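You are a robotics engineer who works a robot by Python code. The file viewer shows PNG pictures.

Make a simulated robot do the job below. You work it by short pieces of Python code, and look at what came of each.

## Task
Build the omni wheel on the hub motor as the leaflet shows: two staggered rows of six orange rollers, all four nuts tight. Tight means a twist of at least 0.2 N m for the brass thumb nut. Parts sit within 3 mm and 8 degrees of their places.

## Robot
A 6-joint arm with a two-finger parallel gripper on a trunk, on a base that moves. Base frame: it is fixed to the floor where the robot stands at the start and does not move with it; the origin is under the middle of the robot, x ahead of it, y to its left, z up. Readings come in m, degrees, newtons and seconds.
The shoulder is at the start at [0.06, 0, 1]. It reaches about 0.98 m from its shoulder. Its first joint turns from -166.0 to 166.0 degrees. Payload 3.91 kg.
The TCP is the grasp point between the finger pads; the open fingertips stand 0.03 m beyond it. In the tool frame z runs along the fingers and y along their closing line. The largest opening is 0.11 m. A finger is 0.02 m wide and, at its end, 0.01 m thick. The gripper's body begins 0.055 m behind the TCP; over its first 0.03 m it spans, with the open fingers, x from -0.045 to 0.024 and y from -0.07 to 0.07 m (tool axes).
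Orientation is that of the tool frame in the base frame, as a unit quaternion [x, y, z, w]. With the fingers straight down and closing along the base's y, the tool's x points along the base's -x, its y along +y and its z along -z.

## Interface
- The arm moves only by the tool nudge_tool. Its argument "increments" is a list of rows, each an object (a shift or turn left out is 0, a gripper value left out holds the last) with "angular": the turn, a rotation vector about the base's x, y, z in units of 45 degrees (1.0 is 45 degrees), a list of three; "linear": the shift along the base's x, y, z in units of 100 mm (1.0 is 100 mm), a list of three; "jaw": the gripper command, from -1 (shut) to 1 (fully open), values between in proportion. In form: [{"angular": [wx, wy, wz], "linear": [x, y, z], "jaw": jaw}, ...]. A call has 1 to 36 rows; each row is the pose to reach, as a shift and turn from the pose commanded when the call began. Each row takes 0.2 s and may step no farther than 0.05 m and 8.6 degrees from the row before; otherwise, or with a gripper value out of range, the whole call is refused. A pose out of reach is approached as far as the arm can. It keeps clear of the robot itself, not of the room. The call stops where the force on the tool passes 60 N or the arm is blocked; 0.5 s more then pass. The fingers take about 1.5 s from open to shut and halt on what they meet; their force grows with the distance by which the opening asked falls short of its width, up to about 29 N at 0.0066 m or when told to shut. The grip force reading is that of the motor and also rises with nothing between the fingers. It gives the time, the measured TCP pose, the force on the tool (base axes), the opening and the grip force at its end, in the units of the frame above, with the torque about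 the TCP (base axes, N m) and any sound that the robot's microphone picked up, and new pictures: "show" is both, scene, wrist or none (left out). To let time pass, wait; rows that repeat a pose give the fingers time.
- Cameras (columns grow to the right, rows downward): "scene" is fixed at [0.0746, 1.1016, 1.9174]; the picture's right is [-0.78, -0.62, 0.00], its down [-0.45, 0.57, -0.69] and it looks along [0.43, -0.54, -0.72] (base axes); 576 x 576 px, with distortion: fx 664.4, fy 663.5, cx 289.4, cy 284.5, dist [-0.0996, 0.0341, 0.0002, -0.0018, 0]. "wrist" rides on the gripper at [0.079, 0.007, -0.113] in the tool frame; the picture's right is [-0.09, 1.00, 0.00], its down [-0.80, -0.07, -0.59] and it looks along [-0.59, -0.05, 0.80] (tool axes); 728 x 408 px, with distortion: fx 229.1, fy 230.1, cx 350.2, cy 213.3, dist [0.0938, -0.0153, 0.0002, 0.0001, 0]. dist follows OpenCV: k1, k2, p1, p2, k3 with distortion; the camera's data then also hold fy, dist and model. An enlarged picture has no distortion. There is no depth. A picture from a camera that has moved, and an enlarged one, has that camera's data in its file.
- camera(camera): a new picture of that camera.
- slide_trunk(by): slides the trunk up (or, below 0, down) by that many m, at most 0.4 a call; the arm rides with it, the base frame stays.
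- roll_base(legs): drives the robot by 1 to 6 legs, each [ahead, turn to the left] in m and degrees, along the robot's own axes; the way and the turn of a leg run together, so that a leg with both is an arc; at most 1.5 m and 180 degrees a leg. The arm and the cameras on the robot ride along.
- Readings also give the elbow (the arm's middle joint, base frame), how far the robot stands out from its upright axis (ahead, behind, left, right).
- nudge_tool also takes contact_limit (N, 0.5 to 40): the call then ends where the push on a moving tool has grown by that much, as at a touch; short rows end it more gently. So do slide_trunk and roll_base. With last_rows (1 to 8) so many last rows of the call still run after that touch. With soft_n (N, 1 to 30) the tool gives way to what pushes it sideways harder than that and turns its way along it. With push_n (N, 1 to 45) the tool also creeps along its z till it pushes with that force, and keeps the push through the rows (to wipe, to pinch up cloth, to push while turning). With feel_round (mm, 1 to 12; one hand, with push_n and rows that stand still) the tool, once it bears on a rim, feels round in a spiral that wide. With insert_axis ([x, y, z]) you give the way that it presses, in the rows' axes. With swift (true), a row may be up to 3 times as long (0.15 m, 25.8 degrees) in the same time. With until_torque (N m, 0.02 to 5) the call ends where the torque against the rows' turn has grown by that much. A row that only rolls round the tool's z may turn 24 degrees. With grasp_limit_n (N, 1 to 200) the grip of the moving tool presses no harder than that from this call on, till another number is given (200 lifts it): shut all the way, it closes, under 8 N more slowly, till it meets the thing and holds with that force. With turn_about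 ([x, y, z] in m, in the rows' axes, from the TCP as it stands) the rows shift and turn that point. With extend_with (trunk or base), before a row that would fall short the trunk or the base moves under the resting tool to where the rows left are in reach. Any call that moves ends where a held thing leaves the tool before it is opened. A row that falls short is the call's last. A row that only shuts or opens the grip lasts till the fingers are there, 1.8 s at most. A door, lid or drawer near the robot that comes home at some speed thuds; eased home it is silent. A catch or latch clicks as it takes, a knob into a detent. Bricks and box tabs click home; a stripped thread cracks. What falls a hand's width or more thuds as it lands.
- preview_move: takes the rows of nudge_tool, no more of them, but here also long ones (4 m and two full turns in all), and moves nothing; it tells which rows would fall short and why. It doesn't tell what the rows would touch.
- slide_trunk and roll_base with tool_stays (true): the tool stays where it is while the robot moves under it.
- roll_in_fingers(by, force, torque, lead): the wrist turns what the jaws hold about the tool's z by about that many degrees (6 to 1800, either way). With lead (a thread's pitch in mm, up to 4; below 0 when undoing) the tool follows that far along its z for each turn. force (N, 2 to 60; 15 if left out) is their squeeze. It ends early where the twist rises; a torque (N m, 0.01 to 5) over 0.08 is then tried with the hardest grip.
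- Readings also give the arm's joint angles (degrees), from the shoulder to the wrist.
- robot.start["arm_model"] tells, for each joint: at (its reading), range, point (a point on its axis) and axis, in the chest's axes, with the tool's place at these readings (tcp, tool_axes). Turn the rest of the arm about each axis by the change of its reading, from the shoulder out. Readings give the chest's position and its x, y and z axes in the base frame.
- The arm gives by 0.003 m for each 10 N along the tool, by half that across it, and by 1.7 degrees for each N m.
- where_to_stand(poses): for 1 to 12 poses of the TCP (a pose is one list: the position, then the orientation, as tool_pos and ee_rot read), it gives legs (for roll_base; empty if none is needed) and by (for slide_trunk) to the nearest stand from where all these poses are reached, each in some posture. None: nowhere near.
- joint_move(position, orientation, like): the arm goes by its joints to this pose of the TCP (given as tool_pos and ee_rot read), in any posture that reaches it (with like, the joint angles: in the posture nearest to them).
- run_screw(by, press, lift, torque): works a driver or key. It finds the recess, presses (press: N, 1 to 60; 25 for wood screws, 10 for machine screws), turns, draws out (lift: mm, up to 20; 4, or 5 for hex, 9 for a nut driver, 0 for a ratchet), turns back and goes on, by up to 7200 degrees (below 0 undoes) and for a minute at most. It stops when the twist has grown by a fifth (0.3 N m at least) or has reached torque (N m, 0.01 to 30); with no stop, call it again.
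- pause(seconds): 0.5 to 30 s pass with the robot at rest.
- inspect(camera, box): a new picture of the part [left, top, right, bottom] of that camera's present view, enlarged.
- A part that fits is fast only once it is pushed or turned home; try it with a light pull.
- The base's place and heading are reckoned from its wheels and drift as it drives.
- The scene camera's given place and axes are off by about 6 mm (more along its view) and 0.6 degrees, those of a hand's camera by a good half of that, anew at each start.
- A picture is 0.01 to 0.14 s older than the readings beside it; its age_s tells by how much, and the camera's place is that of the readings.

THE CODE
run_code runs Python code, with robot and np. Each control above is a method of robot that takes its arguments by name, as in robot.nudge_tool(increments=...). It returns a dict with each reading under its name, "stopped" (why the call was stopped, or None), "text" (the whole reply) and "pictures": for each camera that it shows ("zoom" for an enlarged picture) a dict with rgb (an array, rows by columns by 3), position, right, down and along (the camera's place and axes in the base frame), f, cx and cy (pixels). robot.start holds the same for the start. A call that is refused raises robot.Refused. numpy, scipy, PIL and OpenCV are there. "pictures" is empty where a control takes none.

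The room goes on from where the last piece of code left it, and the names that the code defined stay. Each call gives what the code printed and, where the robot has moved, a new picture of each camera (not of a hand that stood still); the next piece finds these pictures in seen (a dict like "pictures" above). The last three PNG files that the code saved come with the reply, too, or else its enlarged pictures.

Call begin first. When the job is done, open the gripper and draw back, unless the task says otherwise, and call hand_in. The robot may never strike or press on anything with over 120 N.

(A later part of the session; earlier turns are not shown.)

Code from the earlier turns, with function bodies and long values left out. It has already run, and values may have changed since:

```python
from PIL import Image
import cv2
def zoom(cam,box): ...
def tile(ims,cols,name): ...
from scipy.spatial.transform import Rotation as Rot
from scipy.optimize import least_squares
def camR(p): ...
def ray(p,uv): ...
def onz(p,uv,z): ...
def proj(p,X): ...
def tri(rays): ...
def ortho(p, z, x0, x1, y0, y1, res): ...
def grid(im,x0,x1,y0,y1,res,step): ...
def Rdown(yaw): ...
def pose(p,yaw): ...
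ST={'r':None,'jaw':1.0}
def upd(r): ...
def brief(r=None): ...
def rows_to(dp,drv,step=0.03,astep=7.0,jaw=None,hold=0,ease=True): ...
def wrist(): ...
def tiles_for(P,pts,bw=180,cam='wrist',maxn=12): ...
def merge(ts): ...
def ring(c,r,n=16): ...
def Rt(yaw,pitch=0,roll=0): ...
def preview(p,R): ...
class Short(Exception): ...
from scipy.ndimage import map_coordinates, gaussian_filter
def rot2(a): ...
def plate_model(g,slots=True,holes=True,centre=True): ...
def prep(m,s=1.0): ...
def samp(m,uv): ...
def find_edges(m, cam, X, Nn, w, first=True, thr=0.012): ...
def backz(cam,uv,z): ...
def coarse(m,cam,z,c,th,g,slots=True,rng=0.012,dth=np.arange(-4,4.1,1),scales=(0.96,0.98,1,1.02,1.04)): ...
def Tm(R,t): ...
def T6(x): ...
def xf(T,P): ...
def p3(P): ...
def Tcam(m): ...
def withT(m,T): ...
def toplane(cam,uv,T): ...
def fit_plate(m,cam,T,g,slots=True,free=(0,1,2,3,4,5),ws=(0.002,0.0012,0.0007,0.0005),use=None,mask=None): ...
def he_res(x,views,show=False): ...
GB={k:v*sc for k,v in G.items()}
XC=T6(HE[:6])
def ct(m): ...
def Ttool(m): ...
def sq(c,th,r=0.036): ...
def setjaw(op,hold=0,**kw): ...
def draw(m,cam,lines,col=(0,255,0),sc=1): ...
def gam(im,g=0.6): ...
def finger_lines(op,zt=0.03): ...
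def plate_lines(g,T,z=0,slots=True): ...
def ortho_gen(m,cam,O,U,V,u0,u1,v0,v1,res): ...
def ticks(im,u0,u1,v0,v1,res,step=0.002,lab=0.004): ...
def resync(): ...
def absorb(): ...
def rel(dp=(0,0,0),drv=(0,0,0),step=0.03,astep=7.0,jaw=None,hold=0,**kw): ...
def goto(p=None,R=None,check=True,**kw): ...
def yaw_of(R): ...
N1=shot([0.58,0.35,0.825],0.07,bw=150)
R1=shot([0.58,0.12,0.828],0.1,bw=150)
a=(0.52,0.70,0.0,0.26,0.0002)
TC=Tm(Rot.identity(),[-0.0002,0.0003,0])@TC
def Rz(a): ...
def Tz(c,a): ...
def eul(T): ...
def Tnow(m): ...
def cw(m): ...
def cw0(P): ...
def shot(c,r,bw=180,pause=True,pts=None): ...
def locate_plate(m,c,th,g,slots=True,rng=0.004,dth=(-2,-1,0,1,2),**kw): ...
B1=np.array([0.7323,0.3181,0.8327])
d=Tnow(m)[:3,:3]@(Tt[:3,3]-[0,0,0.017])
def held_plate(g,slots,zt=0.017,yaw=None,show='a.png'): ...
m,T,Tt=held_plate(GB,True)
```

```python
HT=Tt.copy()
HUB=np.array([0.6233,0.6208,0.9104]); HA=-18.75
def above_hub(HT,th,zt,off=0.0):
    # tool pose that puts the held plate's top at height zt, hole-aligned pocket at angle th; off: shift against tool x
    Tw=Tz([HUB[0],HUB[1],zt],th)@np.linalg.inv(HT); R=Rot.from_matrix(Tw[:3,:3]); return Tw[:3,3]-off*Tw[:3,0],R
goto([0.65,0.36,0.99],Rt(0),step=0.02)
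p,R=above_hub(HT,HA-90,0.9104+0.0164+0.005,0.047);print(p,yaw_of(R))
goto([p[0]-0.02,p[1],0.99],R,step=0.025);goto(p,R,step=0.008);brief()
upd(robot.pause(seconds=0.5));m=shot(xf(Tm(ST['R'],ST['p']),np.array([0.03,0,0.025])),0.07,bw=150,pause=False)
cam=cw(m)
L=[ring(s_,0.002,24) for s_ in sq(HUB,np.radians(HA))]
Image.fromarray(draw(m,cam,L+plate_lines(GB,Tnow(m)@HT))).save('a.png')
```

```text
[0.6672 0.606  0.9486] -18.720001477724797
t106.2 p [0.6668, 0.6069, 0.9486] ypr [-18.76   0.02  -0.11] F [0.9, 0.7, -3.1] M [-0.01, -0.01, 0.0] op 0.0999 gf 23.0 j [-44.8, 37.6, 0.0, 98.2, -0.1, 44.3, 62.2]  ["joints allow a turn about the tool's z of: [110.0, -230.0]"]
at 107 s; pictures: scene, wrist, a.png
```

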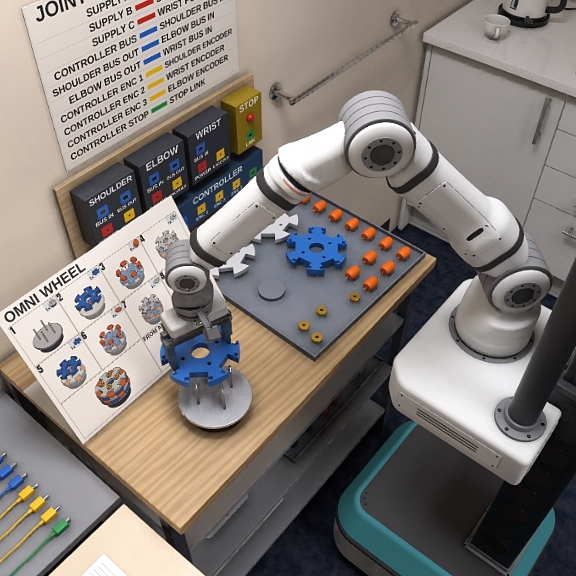

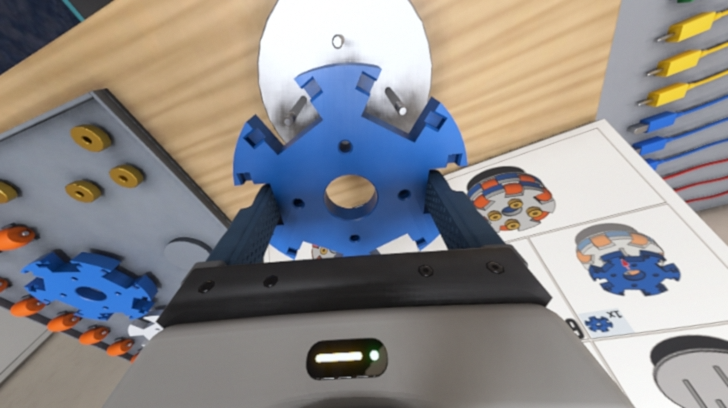

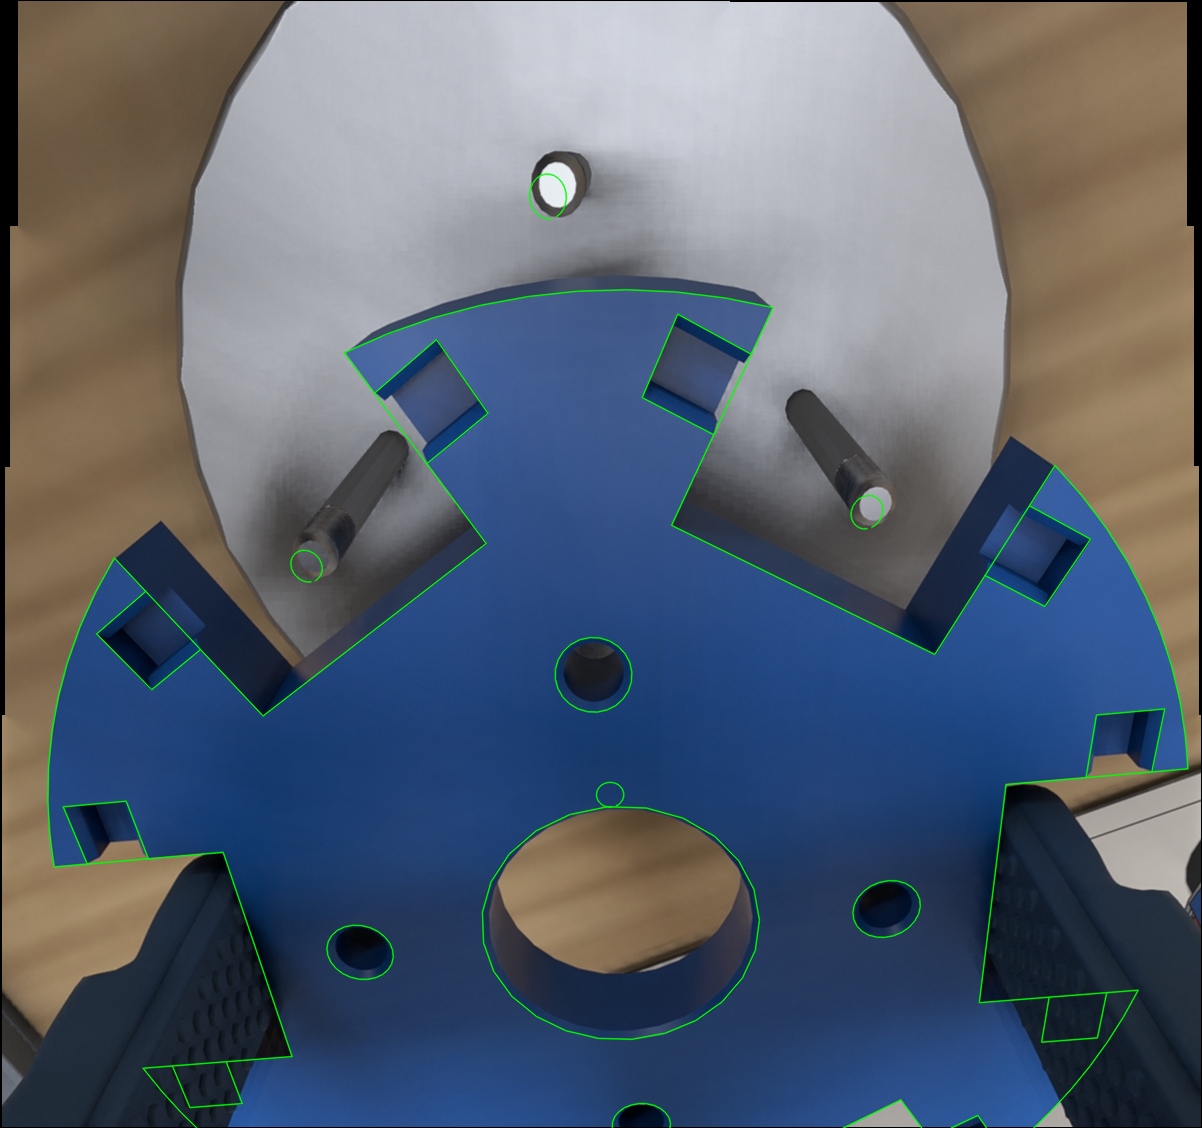

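```python
def fit_circ(m,cam,c,r,ws=(0.0012,0.0007,0.0004),n=40,fixr=False,first=False,inward=False):
    c=np.array(c,float);a=np.linspace(0,2*np.pi,n,endpoint=False);u=np.c_[np.cos(a),np.sin(a),0*a]
    for w in ws:
        uv,st=find_edges(m,cam,c+r*u,-u if inward else u,w,first=first,thr=0.006);k=~np.isnan(uv[:,0])
        if k.sum()<8: return c,r,9,0
        q=backz(cam,uv[k],c[2])[:,:2]
        s=least_squares(lambda x:np.linalg.norm(q-x[:2],axis=1)-(r if fixr else x[2]),[c[0],c[1],r],loss='cauchy',f_scale=w/6,x_scale=1e-3)
        c[:2]=s.x[:2]; r=r if fixr else s.x[2]
    return c,r,np.median(abs(s.fun)),k.sum()
def studs_from(m,cam,idx,guess):
    uv=[]
    for i,g in zip(idx,guess):
        c,r,e,n=fit_circ(m,cam,g,0.002,ws=(0.0006,0.0004,0.0003),fixr=False);uv.append(proj(cam,c)[0]);print(i,c,round(r*1000,2),round(e*1000,3),n)
    uv=np.array(uv)
    s=least_squares(lambda x:(proj(cam,sq(x[:3],x[3])[idx])-uv).ravel(),np.r_[HUB,np.radians(HA)],x_scale=1e-3)
    print('hub',s.x[:3],np.degrees(s.x[3]),s.fun); return s.x
g=backz(cam,np.array([(557.5,185),(875.5,503),(314.5,557)]),HUB[2])
x=studs_from(m,cam,[2,1,3],g)
Pw=Tnow(m)@HT; cb=xf(Pw,np.array([0,0,-0.0164])); print(cb,eul(Pw),'shift',x[:3]-cb)
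```

```text
2 [0.5887 0.6338 0.9104] 2.02 0.006 40
1 [0.6343 0.6562 0.9104] 2.01 0.012 40
3 [0.6111 0.5881 0.9104] 1.97 0.017 39
hub [0.6228 0.6221 0.9101] -18.871747859337553 [ 0.0447 -0.0993 -0.0959  0.0294  0.0451  0.0878]
[0.6667 0.6065 0.9158] [-108.74      0.0411   -0.1821] shift [-0.0439  0.0156 -0.0057]
at 107 s; pictures: none, as the robot has not moved
```

```python
HA=-18.82
d=x[:3]-cb; d[2]=0
rel(d,[0,0,-0.1],step=0.008,hold=1);brief()
for i in range(3):
    r=rel([0,0,-0.004],step=0.001,contact_limit=5);brief()
    if r['stopped']: break
Image.fromarray(zoom('scene',[170,340,260,430])['rgb']).save('a.png')
```

```text
t108.5 p [0.6233, 0.6209, 0.9483] ypr [-18.76   0.02  -0.11] F [0.7, 0.2, -2.6] M [-0.02, -0.02, -0.01] op 0.0999 gf 23.1 j [-49.2, 35.5, 0.0, 102.4, -0.1, 42.3, 66.5]  ["joints allow a turn about the tool's z of: [100.0, -240.0]"]
t109.6 p [0.6229, 0.6217, 0.9453] ypr [-18.76   0.02  -0.11] F [0.0, -0.6, -1.8] M [0.0, -0.02, -0.03] op 0.0999 gf 23.4 j [-49.2, 35.8, 0.0, 102.5, -0.1, 41.8, 66.5]  ["joints allow a turn about the tool's z of: [100.0, -240.0]"]
t110.8 p [0.6243, 0.6211, 0.9404] ypr [-18.76   0.02  -0.11] F [1.0, 0.4, -2.7] M [-0.01, -0.03, 0.01] op 0.0999 gf 23.0 j [-49.2, 36.2, 0.0, 102.5, -0.1, 41.4, 66.5]  ["joints allow a turn about the tool's z of: [100.0, -240.0]"]
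t112.0 p [0.6222, 0.6215, 0.9365] ypr [-18.76   0.02  -0.11] F [0.4, -0.3, -2.8] M [0.03, 0.0, -0.01] op 0.0999 gf 22.5 j [-49.2, 36.6, 0.0, 102.6, -0.1, 40.9, 66.6]  ["joints allow a turn about the tool's z of: [100.0, -240.0]"]
at 112 s; pictures: scene, wrist, a.png
```

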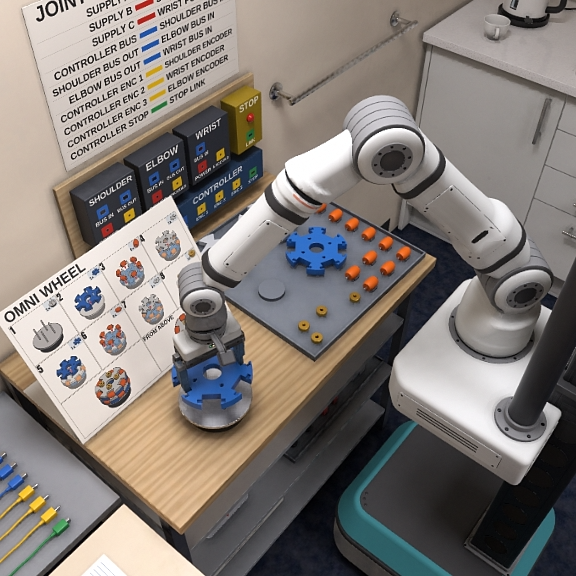

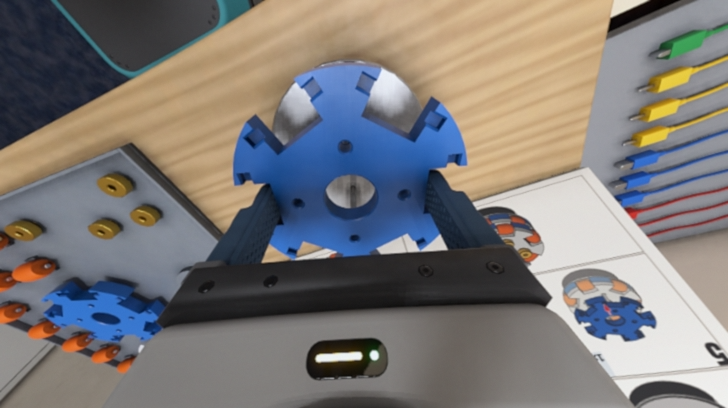

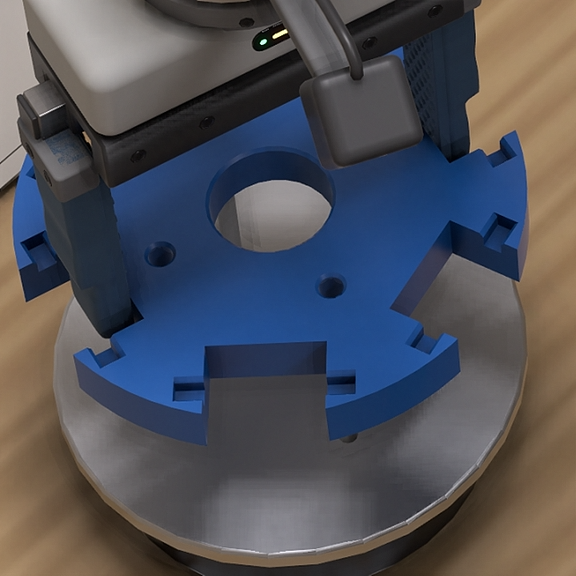

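```python
for i in range(4):
    r=rel([0,0,-0.0135],step=0.003,contact_limit=6);brief()
    if r['stopped']: break
if not r['stopped']:
    r=rel([0,0,-0.012],step=0.0007,contact_limit=4);brief()
upd(robot.pause(seconds=0.5));brief()
Image.fromarray(zoom('scene',[170,350,260,440])['rgb']).save('a.png')
```

```text
t113.5 p [0.6235, 0.6213, 0.9234] ypr [-18.76   0.02  -0.11] F [0.2, -0.4, -3.0] M [-0.01, 0.0, 0.03] op 0.0999 gf 22.4 j [-49.2, 38.0, 0.0, 102.8, -0.1, 39.4, 66.6]  ["joints allow a turn about the tool's z of: [100.0, -240.0]"]
t115.1 p [0.6229, 0.6223, 0.9101] ypr [-18.76   0.02  -0.11] F [0.1, -0.2, -2.0] M [0.0, 0.0, -0.01] op 0.0999 gf 22.6 j [-49.2, 39.4, 0.0, 102.8, -0.1, 37.9, 66.6]  ["joints allow a turn about the tool's z of: [100.0, -240.0]"]
t116.4 p [0.6235, 0.622, 0.8966] ypr [-18.76   0.04  -0.23] F [0.1, -0.3, -1.9] M [-0.02, -0.01, 0.01] op 0.0999 gf 23.1 j [-49.2, 40.8, 0.0, 102.9, -0.1, 36.5, 66.6]  ["joints allow a turn about the tool's z of: [100.0, -240.0]"]
t117.9 p [0.6232, 0.6219, 0.883] ypr [-18.76   0.02  -0.11] F [-1.0, -0.4, -2.4] M [0.04, -0.01, -0.02] op 0.0999 gf 23.2 j [-49.2, 42.2, 0.0, 102.9, -0.1, 35.0, 66.6]  ["joints allow a turn about the tool's z of: [100.0, -240.0]"]
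t121.2 p [0.6234, 0.6218, 0.8762] ypr [-18.76   0.02  -0.11] F [0.0, 0.0, -1.4] M [0.05, 0.02, -0.02] op 0.0999 gf 23.1 j [-49.1, 43.0, 0.0, 102.8, 0.0, 34.3, 66.5] STOP:stopped in row 14: the force on the tool changed by as much as was asked; the commanded pose now lies on the row's line, as far along as the tool got ["joints allow a turn about the tool's z of: [100.0, -240.0]", "stopped in row 14: the force on the tool changed by as much as was asked; the commanded pose now lies on the row's line, as far along as the tool got"]
t121.7 p [0.6234, 0.6204, 0.8761] ypr [-18.76   0.02  -0.11] F [0.5, 0.1, -1.6] M [0.04, 0.01, 0.03] op 0.0999 gf 22.4 j [-49.2, 42.9, 0.0, 103.0, -0.1, 34.2, 66.5]  ['mean force: [-0.2, 0.24, -2.14]']
at 122 s; pictures: scene, wrist, a.png
```

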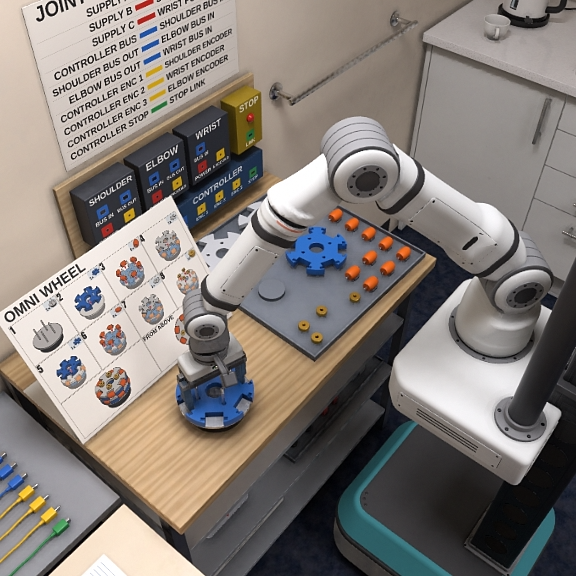

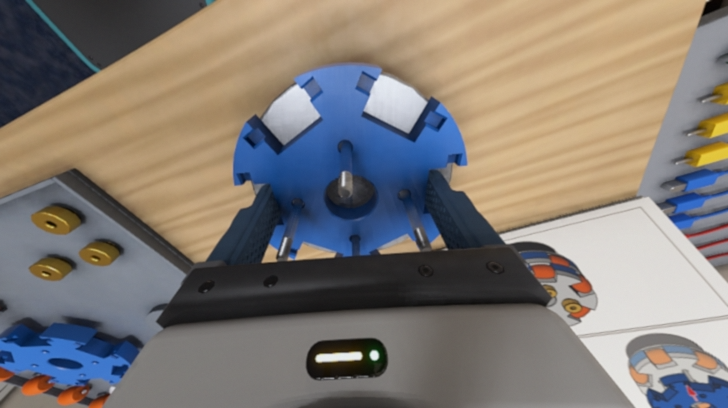

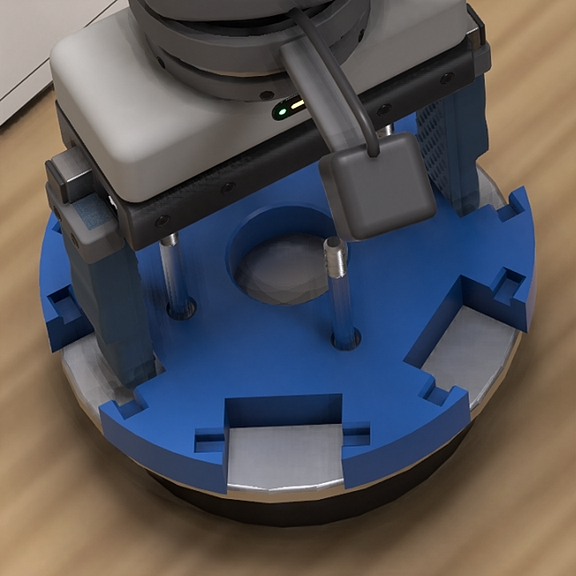

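```python
setjaw(0.11,1);brief()
rel([0,0,0.03],step=0.006);rel([0,0,0.05],step=0.015);brief()
PL1=np.array([0.6232,0.6217,0.8594])
m=shot(PL1,0.08,bw=150);T,Tt=locate_plate(m,PL1,HA-90,GB)
cam=cw(m);x=studs_from(m,cam,[0,1,2,3],sq([T[0,3],T[1,3],T[2,3]+0.051],np.radians(HA)))
print('stud tips over plate',x[:3]-T[:3,3])
Image.fromarray(draw(m,cam,plate_lines(GB,T))).save('a.png')
```

```text
t122.4 p [0.6236, 0.6205, 0.8759] ypr [-18.76   0.02  -0.11] F [-0.4, -0.8, 0.7] M [0.02, 0.03, -0.02] op 0.1103 gf 0.0 j [-49.2, 42.9, 0.0, 102.9, -0.1, 34.2, 66.5]  ['mean force: [0.14, -0.01, -0.27]', "joints allow a turn about the tool's z of: [100.0, -240.0]"]
t125.1 p [0.6221, 0.6216, 0.9553] ypr [-18.76   0.02  -0.11] F [-0.2, 0.4, -0.5] M [0.02, 0.0, 0.0] op 0.1103 gf 0.1 j [-49.2, 34.8, 0.0, 102.3, -0.1, 42.9, 66.6]  ["joints allow a turn about the tool's z of: [100.0, -240.0]"]
plate world [0.6232 0.6213 0.8598] [-108.7679    0.0995    0.0774] n 502 med 0.042 in tool mm [-1.4339 -0.4788 96.3742]
0 [0.6574 0.6101 0.9108] 1.96 0.024 36
1 [0.6351 0.6558 0.9108] 2.08 0.031 38
2 [0.5891 0.6329 0.9108] 2.18 0.079 29
3 [0.6117 0.5877 0.9108] 2.03 0.026 38
hub [0.6233 0.6216 0.9108] -18.584710551190284 [ 0.052   0.4037 -1.2043 -1.1038  1.5672 -0.2878 -0.6158  1.0908]
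stud tips over plate [0.0001 0.0003 0.051 ]
at 126 s; pictures: scene, wrist, a.png
```

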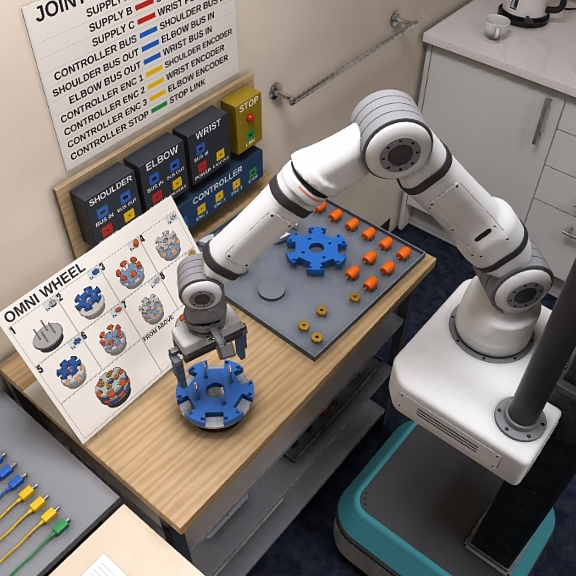

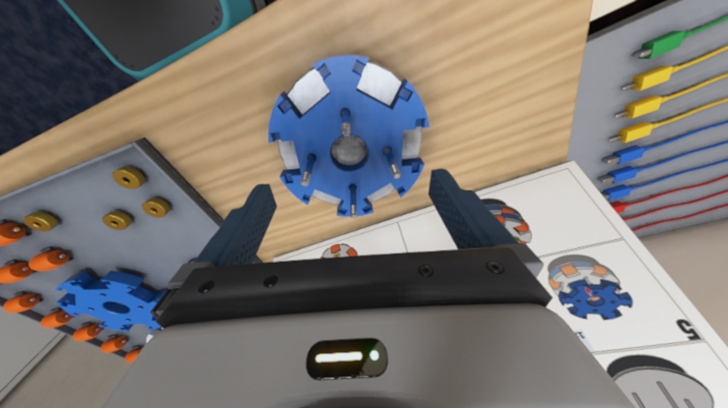

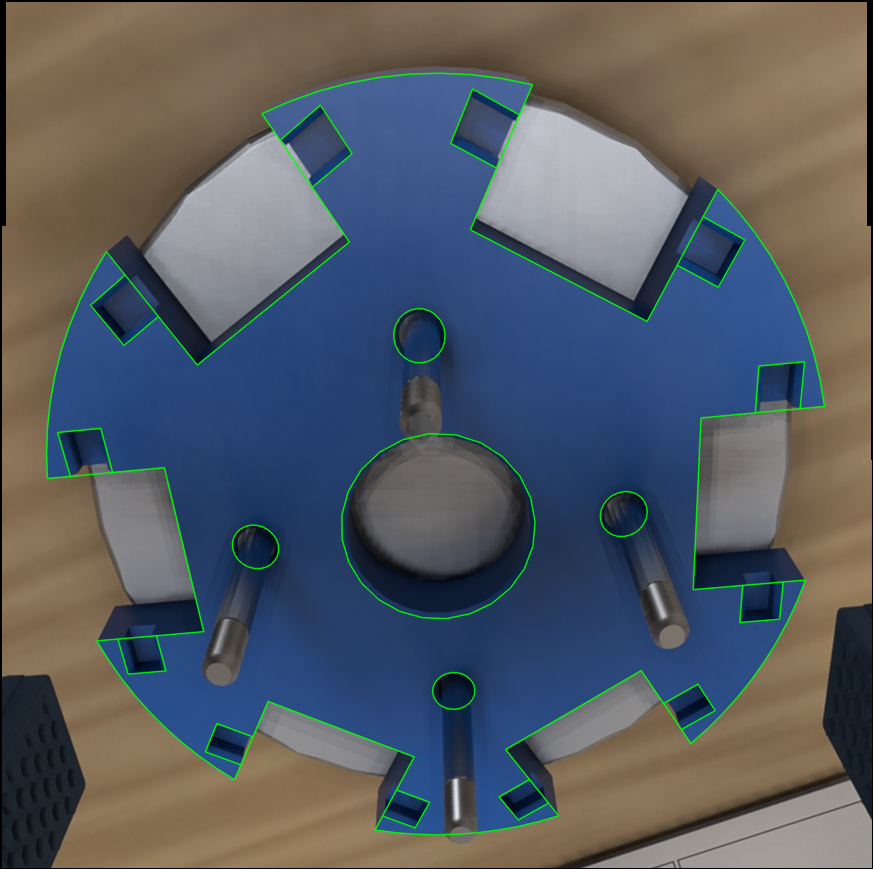

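```python
from scipy.spatial import ConvexHull
from skimage import measure as _m
```

```text
Traceback (most recent call last):
  File "code29", line 3, in <module>
    from skimage import measure as _m
ModuleNotFoundError: No module named 'skimage'
at 126 s; pictures: none, as the robot has not moved
```

```python
from scipy.spatial import ConvexHull
GR=dict(r0=0.0125,r1=0.0100,L=0.015,pl=0.023,pr=0.0025)
def roller_pts(g,n=48,k=9):
    s=np.linspace(-1,1,k);a=np.linspace(0,2*np.pi,n,endpoint=False)
    r=g['r0']-(g['r0']-g['r1'])*s**2
    return np.stack([r[:,None]*np.cos(a),np.broadcast_to((s*g['L'])[:,None],(k,n)),r[:,None]*np.sin(a)],-1).reshape(-1,3)
def orange_contour(m,cam,c):
    im=cv2.GaussianBlur(m['rgb'].astype(np.float32),(0,0),0.8)
    o=(im[...,0]-1.35*im[...,1]-0.3*im[...,2])/(im[...,0]+15)
    uv=proj(cam,c)[0]; rad=cam['f']*0.03/np.linalg.norm(c-cam['position'])*1.6
    mk=(o>0.02).astype(np.uint8); mk=cv2.morphologyEx(mk,cv2.MORPH_OPEN,np.ones((5,5),np.uint8))
    n,lab,st,ce=cv2.connectedComponentsWithStats(mk)
    cand=[i for i in range(1,n) if st[i,4]>800]; i=min(cand,key=lambda i:np.linalg.norm(ce[i]-uv))
    cs,_=cv2.findContours((lab==i).astype(np.uint8),cv2.RETR_EXTERNAL,cv2.CHAIN_APPROX_NONE);C=max(cs,key=len)[:,0].astype(float)
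    from scipy.ndimage import gaussian_filter1d
    C=gaussian_filter1d(C,2.5,axis=0,mode='wrap');t=np.roll(C,-2,0)-np.roll(C,2,0);t/=np.linalg.norm(t,axis=1)[:,None]+1e-9;nn=np.c_[t[:,1],-t[:,0]]
    C=C[::3];nn=nn[::3]; s=np.linspace(-4,4,33);ch=im[...,0]-im[...,2]
    q=C[:,None]+s[None,:,None]*nn[:,None];v=map_coordinates(ch,[q[...,1],q[...,0]],order=3,mode='nearest');gd=abs(np.gradient(v,axis=1))
    gd=np.clip(gd-0.5*gd.max(1,keepdims=True),0,None);off=(gd*s).sum(1)/(gd.sum(1)+1e-9)
    return C+off[:,None]*nn
def hull_dist(cam,X,C):
    uv=proj(cam,X);h=ConvexHull(uv);return (C@h.equations[:,:2].T+h.equations[:,2]).max(1)
def fit_roller(m,cam,c,yaw,g=None,fixz=False,C=None):
    g=g or GR; C=orange_contour(m,cam,c) if C is None else C; P=roller_pts(g)
    c0=backz(cam,C.mean(0)[None],c[2])[0]
    def T(x): return Tz([x[0],x[1],c[2] if fixz else x[2]],np.degrees(x[3]))
    x=np.r_[c0,np.radians(yaw)]
    for fs in (4,1.0,0.5):
        s=least_squares(lambda x:hull_dist(cam,xf(T(x),P),C),x,loss='cauchy',f_scale=fs,x_scale=[1e-3,1e-3,1e-3,2e-2],diff_step=None);x=s.x
    return T(x),s.fun,C
def roller_lines(cam,T,g):
    X=xf(T,roller_pts(g));h=ConvexHull(proj(cam,X));L=[X[np.r_[h.vertices,h.vertices[0]]]]
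    a=np.linspace(0,2*np.pi,17)
    for s in(1,-1):
        for y in (g['L'],g['pl']): L.append(xf(T,np.c_[g['pr']*np.cos(a),np.full(17,s*y),g['pr']*np.sin(a)]))
    return L
RZ=0.8287
ROL=[(0.6143,0.162),(0.611,0.097),(0.608,0.0325),(0.5643,0.1645),(0.561,0.0997),(0.558,0.035)]+[(0.658+0.05*i,0.030-0.0026*i) for i in range(6)]
goto([0.623,0.60,0.99],Rt(-3));goto([0.62,0.25,0.97],Rt(-3),jaw=0.044/0.055-1)
c=np.array([*ROL[0],RZ]);RV=[]
for p,R in [([c[0]+0.04,c[1],0.93],Rt(-3)),([c[0]+0.02,c[1]-0.05,0.89],Rt(-3)),([c[0]+0.02,c[1]+0.05,0.89],Rt(-3)),([c[0],c[1],0.882],Rt(-3))]:
    goto(p,R,step=0.02);m=shot(c,0.028,bw=130);RV.append(m);T,res,C=fit_roller(m,cw(m),c,-3);m['C']=C;m['T']=T
    print(T[:3,3],eul(T)[0],np.median(abs(res)))
brief()
tile([draw(m,cw(m),roller_lines(cw(m),m['T'],GR)) for m in RV],2,'a.png')
```

```text
[0.6142 0.1644 0.8327] -2.918568523130049 0.35481889074198136
[0.6134 0.1616 0.8299] -3.2050124329735934 0.5990683144081572
[0.6126 0.1673 0.8299] -2.8316248293005426 0.5729475085143463
[0.6117 0.1642 0.8299] -2.923141585037082 0.6564724439131453
t136.4 p [0.6147, 0.1631, 0.8825] ypr [-2.86  0.11  0.  ] F [-0.7, -0.3, -0.4] M [-0.02, 0.01, 0.0] op 0.0442 gf 0.0 j [8.3, 28.3, 0.0, 136.0, 0.2, 15.8, -7.0]  ['mean force: [-0.08, -0.28, -0.08]']
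at 136 s; pictures: scene, wrist, a.png
```

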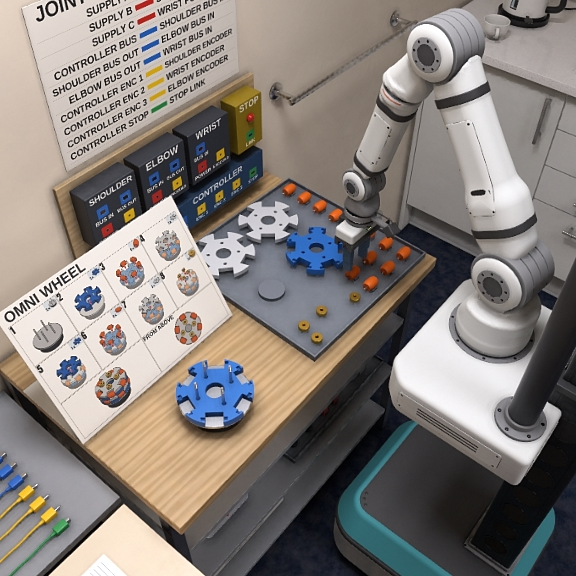

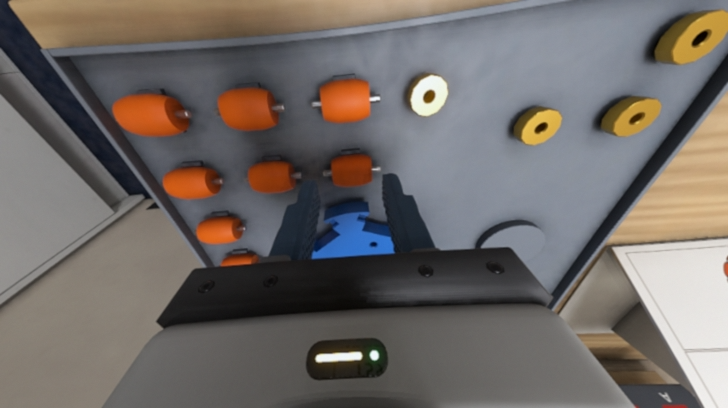

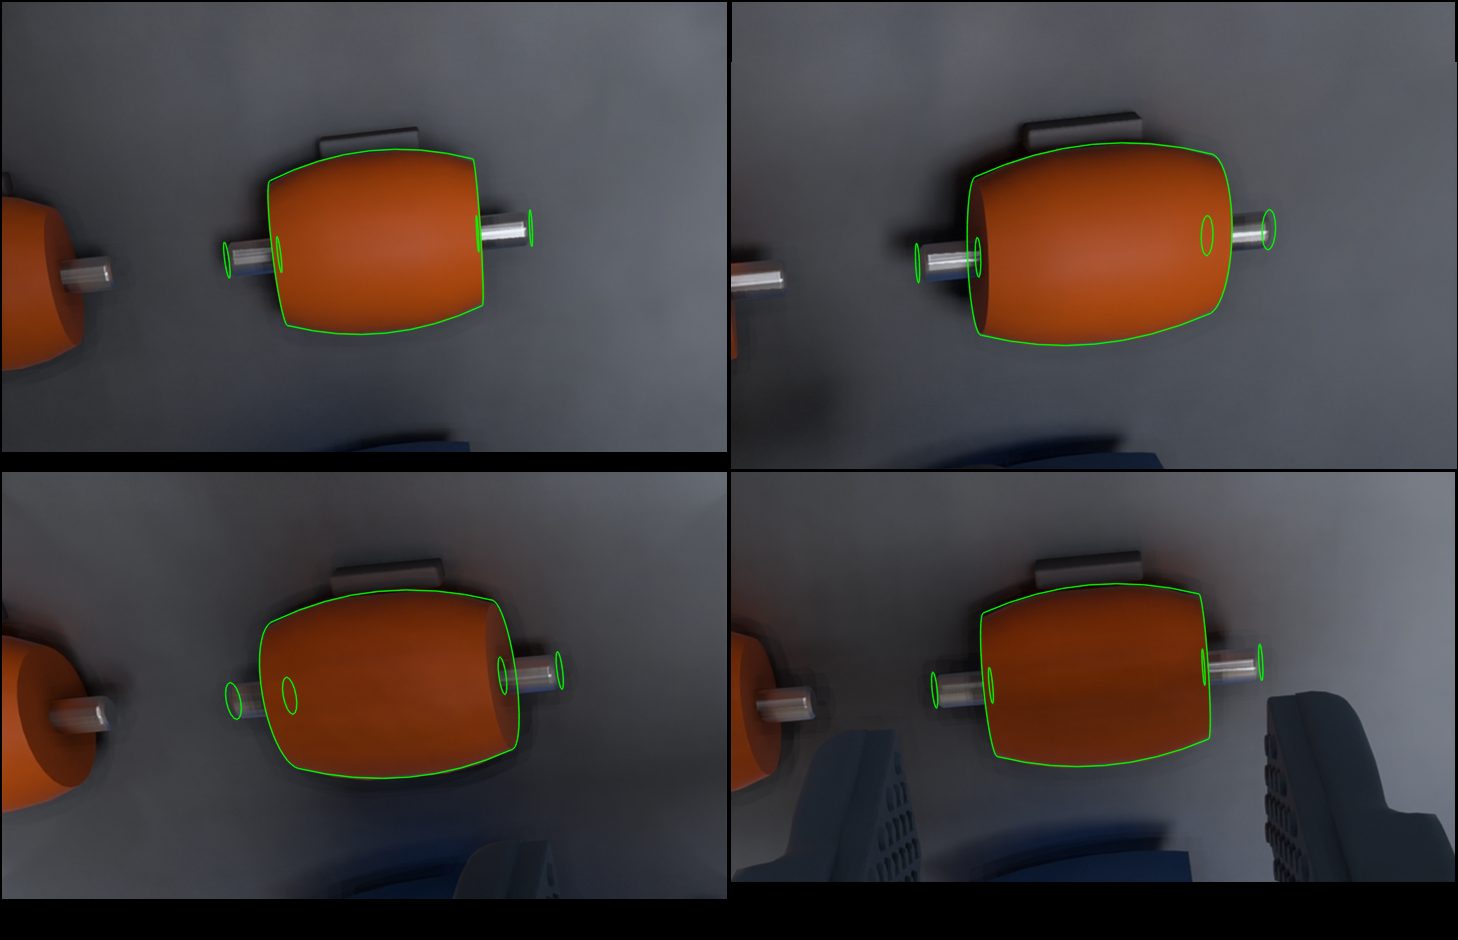

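```python
def rres(x):
    g=dict(GR,r0=x[4],r1=x[5],L=x[6]);P=roller_pts(g);out=[]
    for i,m in enumerate(RV):
        d=x[7+3*i:10+3*i]; e=hull_dist(cw(m),xf(Tz(x[:3]+d,np.degrees(x[3])),P),m['C'])
        out+= [np.sign(e)*np.sqrt(np.log1p((e/0.5)**2)), d/0.0004]
    return np.concatenate(out)
s=least_squares(rres,np.r_[0.615,0.1644,0.826,np.radians(-3),0.0127,0.0102,0.0155,np.zeros(12)],x_scale=1e-3)
print(s.x[:3],np.degrees(s.x[3]),s.x[4:7]*1000,s.x[7:].reshape(-1,3)*1000)
g=dict(GR,r0=s.x[4],r1=s.x[5],L=s.x[6])
for m in RV:
    T,res,C=fit_roller(m,cw(m),s.x[:3],-3,g);m['T']=T;print(T[:3,3],eul(T)[0],np.median(abs(res)))
print(tri([(cw(m)['position'],(m['T'][:3,3]-cw(m)['position'])/np.linalg.norm(m['T'][:3,3]-cw(m)['position'])) for m in RV]))
ims=[]
for m in (RV[1],RV[2]):
    T=m['T'];sg=-1 if m is RV[1] else 1
    a=(-0.014,0.014,-0.014,0.014,0.00005); ims.append(ticks(gam(ortho_gen(m,cw(m),xf(T,np.array([0,sg*g['L'],0])),T[:3,0],T[:3,2],*a)),*a))
m=RV[3];T=m['T'];v=T[:3,3]-cw(m)['position'];up=np.cross(v,T[:3,1]);up/=np.linalg.norm(up)
a=(-0.028,0.028,-0.015,0.015,0.00005); im=ticks(gam(ortho_gen(m,cw(m),T[:3,3],T[:3,1],up,*a)),*a)
tile([np.hstack(ims),im],1,'a.png')
```

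```text
[0.6169 0.1639 0.8194] -2.983999385920002 [13.3955 10.2883 16.0025] [[ 0.0599  0.0648 -0.0606]
 [ 0.2917  0.0461 -0.0558]
 [-0.481   0.0762  0.2108]
 [ 0.1185 -0.1926 -0.098 ]]
[0.617  0.1639 0.8193] -2.912955559233743 0.24315835172885158
[0.6172 0.1639 0.8193] -3.1362483120598927 0.36361799103116255
[0.6164 0.164  0.8196] -3.015829012335824 0.3686832863675704
[0.617  0.1637 0.8193] -2.87783668254562 0.3176427419513743
(array([0.6169, 0.1638, 0.8194]), [np.float64(0.00011884732639140403), np.float64(0.0002577501228988131), np.float64(0.00037743115447724356), np.float64(0.00015954836412819423)])
at 136 s; pictures: a.png
```

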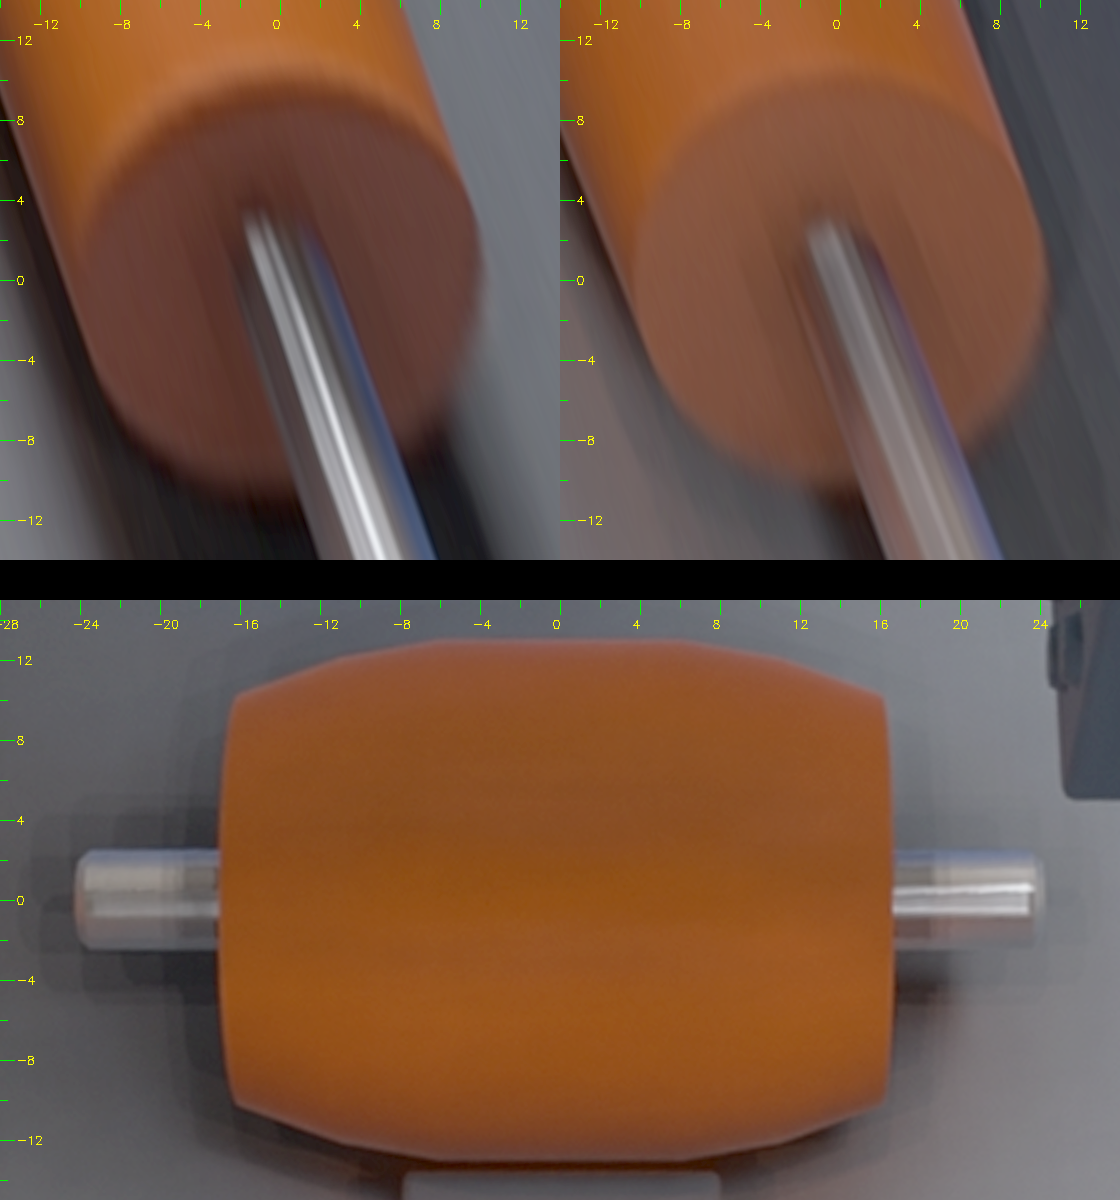

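```python
GR=dict(r0=0.013,r1=0.0102,L=0.016,pl=0.024,pr=0.0025)
def roller_pts(g,n=48):
    s=np.array([-16,-11,-6,6,11,16])/1000;r=np.array([10.2,12.15,13.0,13.0,12.15,10.2])/1000;a=np.linspace(0,2*np.pi,n,endpoint=False)
    return np.stack([r[:,None]*np.cos(a),np.broadcast_to(s[:,None],(6,n)),r[:,None]*np.sin(a)],-1).reshape(-1,3)
RZ=0.8194
for m in RV:
    T,res,C=fit_roller(m,cw(m),np.array([0.617,0.164,RZ]),-3);print(T[:3,3],eul(T)[0],np.median(abs(res)))
def see_roller(c,yaw,fixz=False):
    m=shot(c,0.028,bw=130);T,res,C=fit_roller(m,cw(m),np.array(c),yaw,fixz=fixz);Tt=np.linalg.inv(Tnow(m))@T
    print('roller',T[:3,3],round(eul(T)[0],2),'med px',round(np.median(abs(res)),2),'in tool',np.round(Tt[:3,3]*1000,2));return m,T,Tt
c=np.array([0.617,0.1638,RZ])
goto([c[0],c[1],RZ+0.045],Rt(-3),step=0.006,jaw=0.040/0.055-1);brief()
m,T,Tt=see_roller(c,-3)
d=Tnow(m)[:3,:3]@(Tt[:3,3]-[0,0,0.035]);rel(d,step=0.003);brief()
m2,T,Tt=see_roller(c,-3)
rel([0,0,-0.006],step=0.0004,contact_limit=2.5);brief()
m3,T3,Tt=see_roller(c,-3);brief()
tile([draw(q,cw(q),roller_lines(cw(q),t,GR)) for q,t in((m2,T),(m3,T3))],2,'a.png')
```

```text
[0.6171 0.1639 0.8188] -2.938212874454464 0.3672601443122119
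[0.617  0.1639 0.8195] -3.3113833920466456 0.28951977281053587
[0.6163 0.164  0.8198] -2.761292973957712 0.19931708542276283
[0.617  0.1637 0.8193] -2.8497295767146316 0.18932189305900238
t137.4 p [0.6167, 0.1643, 0.8635] ypr [-2.86  0.11  0.  ] F [-1.2, 0.4, -0.5] M [-0.01, 0.03, 0.01] op 0.0404 gf 0.0 j [7.9, 31.3, 0.0, 135.4, 0.1, 13.3, -6.6]  ["joints allow a turn about the tool's z of: [180.0, -160.0]"]
roller [0.6168 0.1633 0.8199] -2.97 med px 0.23 in tool [-0.18 -0.03 45.19]
t139.0 p [0.6171, 0.1636, 0.8532] ypr [-2.86  0.11  0.  ] F [0.3, 0.2, -0.8] M [0.01, -0.02, 0.0] op 0.0404 gf 0.1 j [8.0, 33.0, 0.0, 135.3, 0.2, 11.8, -6.8]  ["joints allow a turn about the tool's z of: [180.0, -170.0]"]
roller [0.6168 0.1633 0.819 ] -2.93 med px 0.23 in tool [ 0.07  0.13 34.99]
t142.2 p [0.6161, 0.1639, 0.8513] ypr [-2.86  0.11  0.  ] F [0.2, 0.0, 1.4] M [-0.01, 0.01, 0.05] op 0.0404 gf 0.5 j [8.1, 33.5, 0.0, 135.3, 0.2, 11.3, -6.8] STOP:stopped in row 11: the force on the tool changed by as much as was asked; the commanded pose now lies on the row's line, as far along as the tool got ["joints allow a turn about the tool's z of: [180.0, -170.0]", "stopped in row 11: the force on the tool changed by as much as was asked; the commanded pose now lies on the row's line, as far along as the tool got"]
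roller [0.6165 0.1642 0.8195] -2.83 med px 0.23 in tool [-0.34  0.72 31.68]
t142.7 p [0.6161, 0.1639, 0.8513] ypr [-2.86  0.11  0.  ] F [-0.5, -0.6, 0.2] M [0.02, 0.04, 0.0] op 0.0404 gf 0.2 j [8.1, 33.5, 0.0, 135.3, 0.2, 11.3, -6.8]  ['mean force: [-0.09, 0.1, 0.89]']
at 143 s; pictures: scene, wrist, a.png
```

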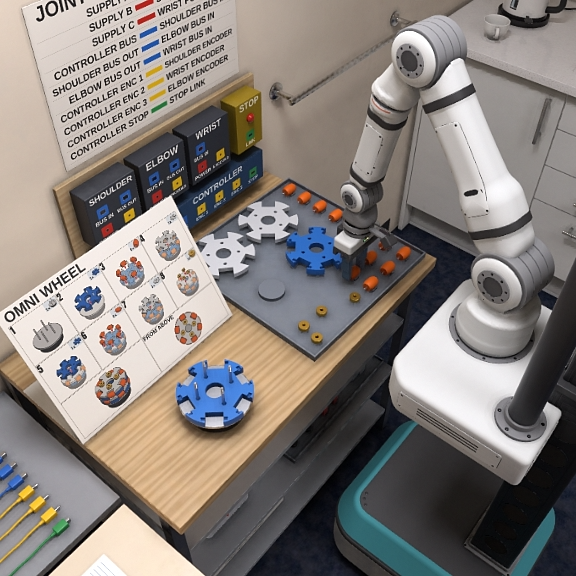

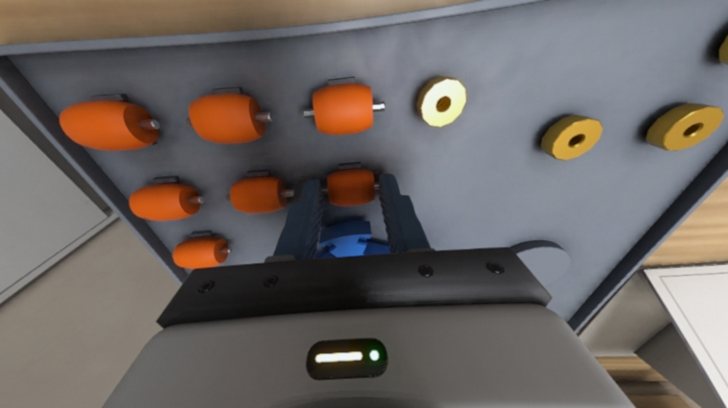

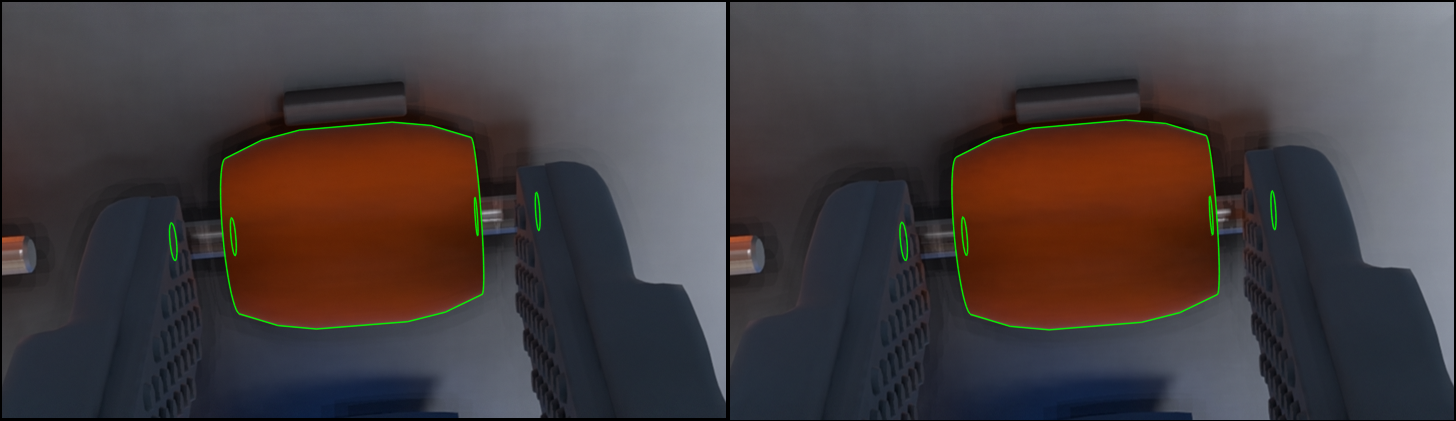

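```python
d=Tnow(m3)[:3,:3]@(Tt[:3,3]-[0,0,0.0323]);rel(d,step=0.001,hold=1);brief()
m,T,Tt=see_roller(c,-3)
upd(robot.nudge_tool(increments=[{'jaw':-1}]*2,grasp_limit_n=14));brief()
m2,T2,Tt2=see_roller(c,-3)
rel([0,0,0.012],step=0.003);rel([0,0,0.04],step=0.015);brief()
def held_roller():
    return see_roller(xf(Tm(ST['R'],ST['p']),np.array([0,0,0.0323])),yaw_of(ST['R']))
m3,T3,Tt3=held_roller()
tile([draw(q,cw(q),roller_lines(cw(q),t,GR)) for q,t in((m2,T2),(m3,T3))],2,'a.png')
```

```text
t143.4 p [0.617, 0.1634, 0.8513] ypr [-2.86  0.11  0.  ] F [0.4, -0.3, 1.5] M [-0.03, 0.03, 0.02] op 0.0404 gf 0.2 j [8.0, 33.5, 0.0, 135.2, 0.1, 11.4, -6.6]  ["joints allow a turn about the tool's z of: [180.0, -170.0]"]
roller [0.6166 0.1639 0.8196] -2.97 med px 0.22 in tool [ 0.43  0.26 31.74]
t145.1 p [0.6172, 0.1635, 0.8517] ypr [-2.75  0.11  0.  ] F [0.2, -0.6, -0.3] M [-0.02, 0.03, -0.01] op 0.0314 gf 12.7 j [8.0, 33.5, 0.0, 135.1, 0.0, 11.5, -6.5]  ['mean force: [-0.06, 0.09, 0.28]', "joints allow a turn about the tool's z of: [180.0, -170.0]"]
roller [0.6165 0.1637 0.8198] -2.71 med px 0.95 in tool [ 0.6  -0.01 31.92]
t147.8 p [0.6193, 0.1647, 0.9045] ypr [-2.75  0.11  0.  ] F [-1.4, 1.7, -0.9] M [0.02, 0.0, 0.01] op 0.0314 gf 12.9 j [7.9, 25.1, 0.0, 135.5, 0.0, 19.4, -6.5]  ["joints allow a turn about the tool's z of: [180.0, -160.0]"]
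roller [0.6177 0.1643 0.8717] -3.01 med px 0.24 in tool [ 0.25 -0.11 32.43]
at 148 s; pictures: scene, wrist, a.png
```

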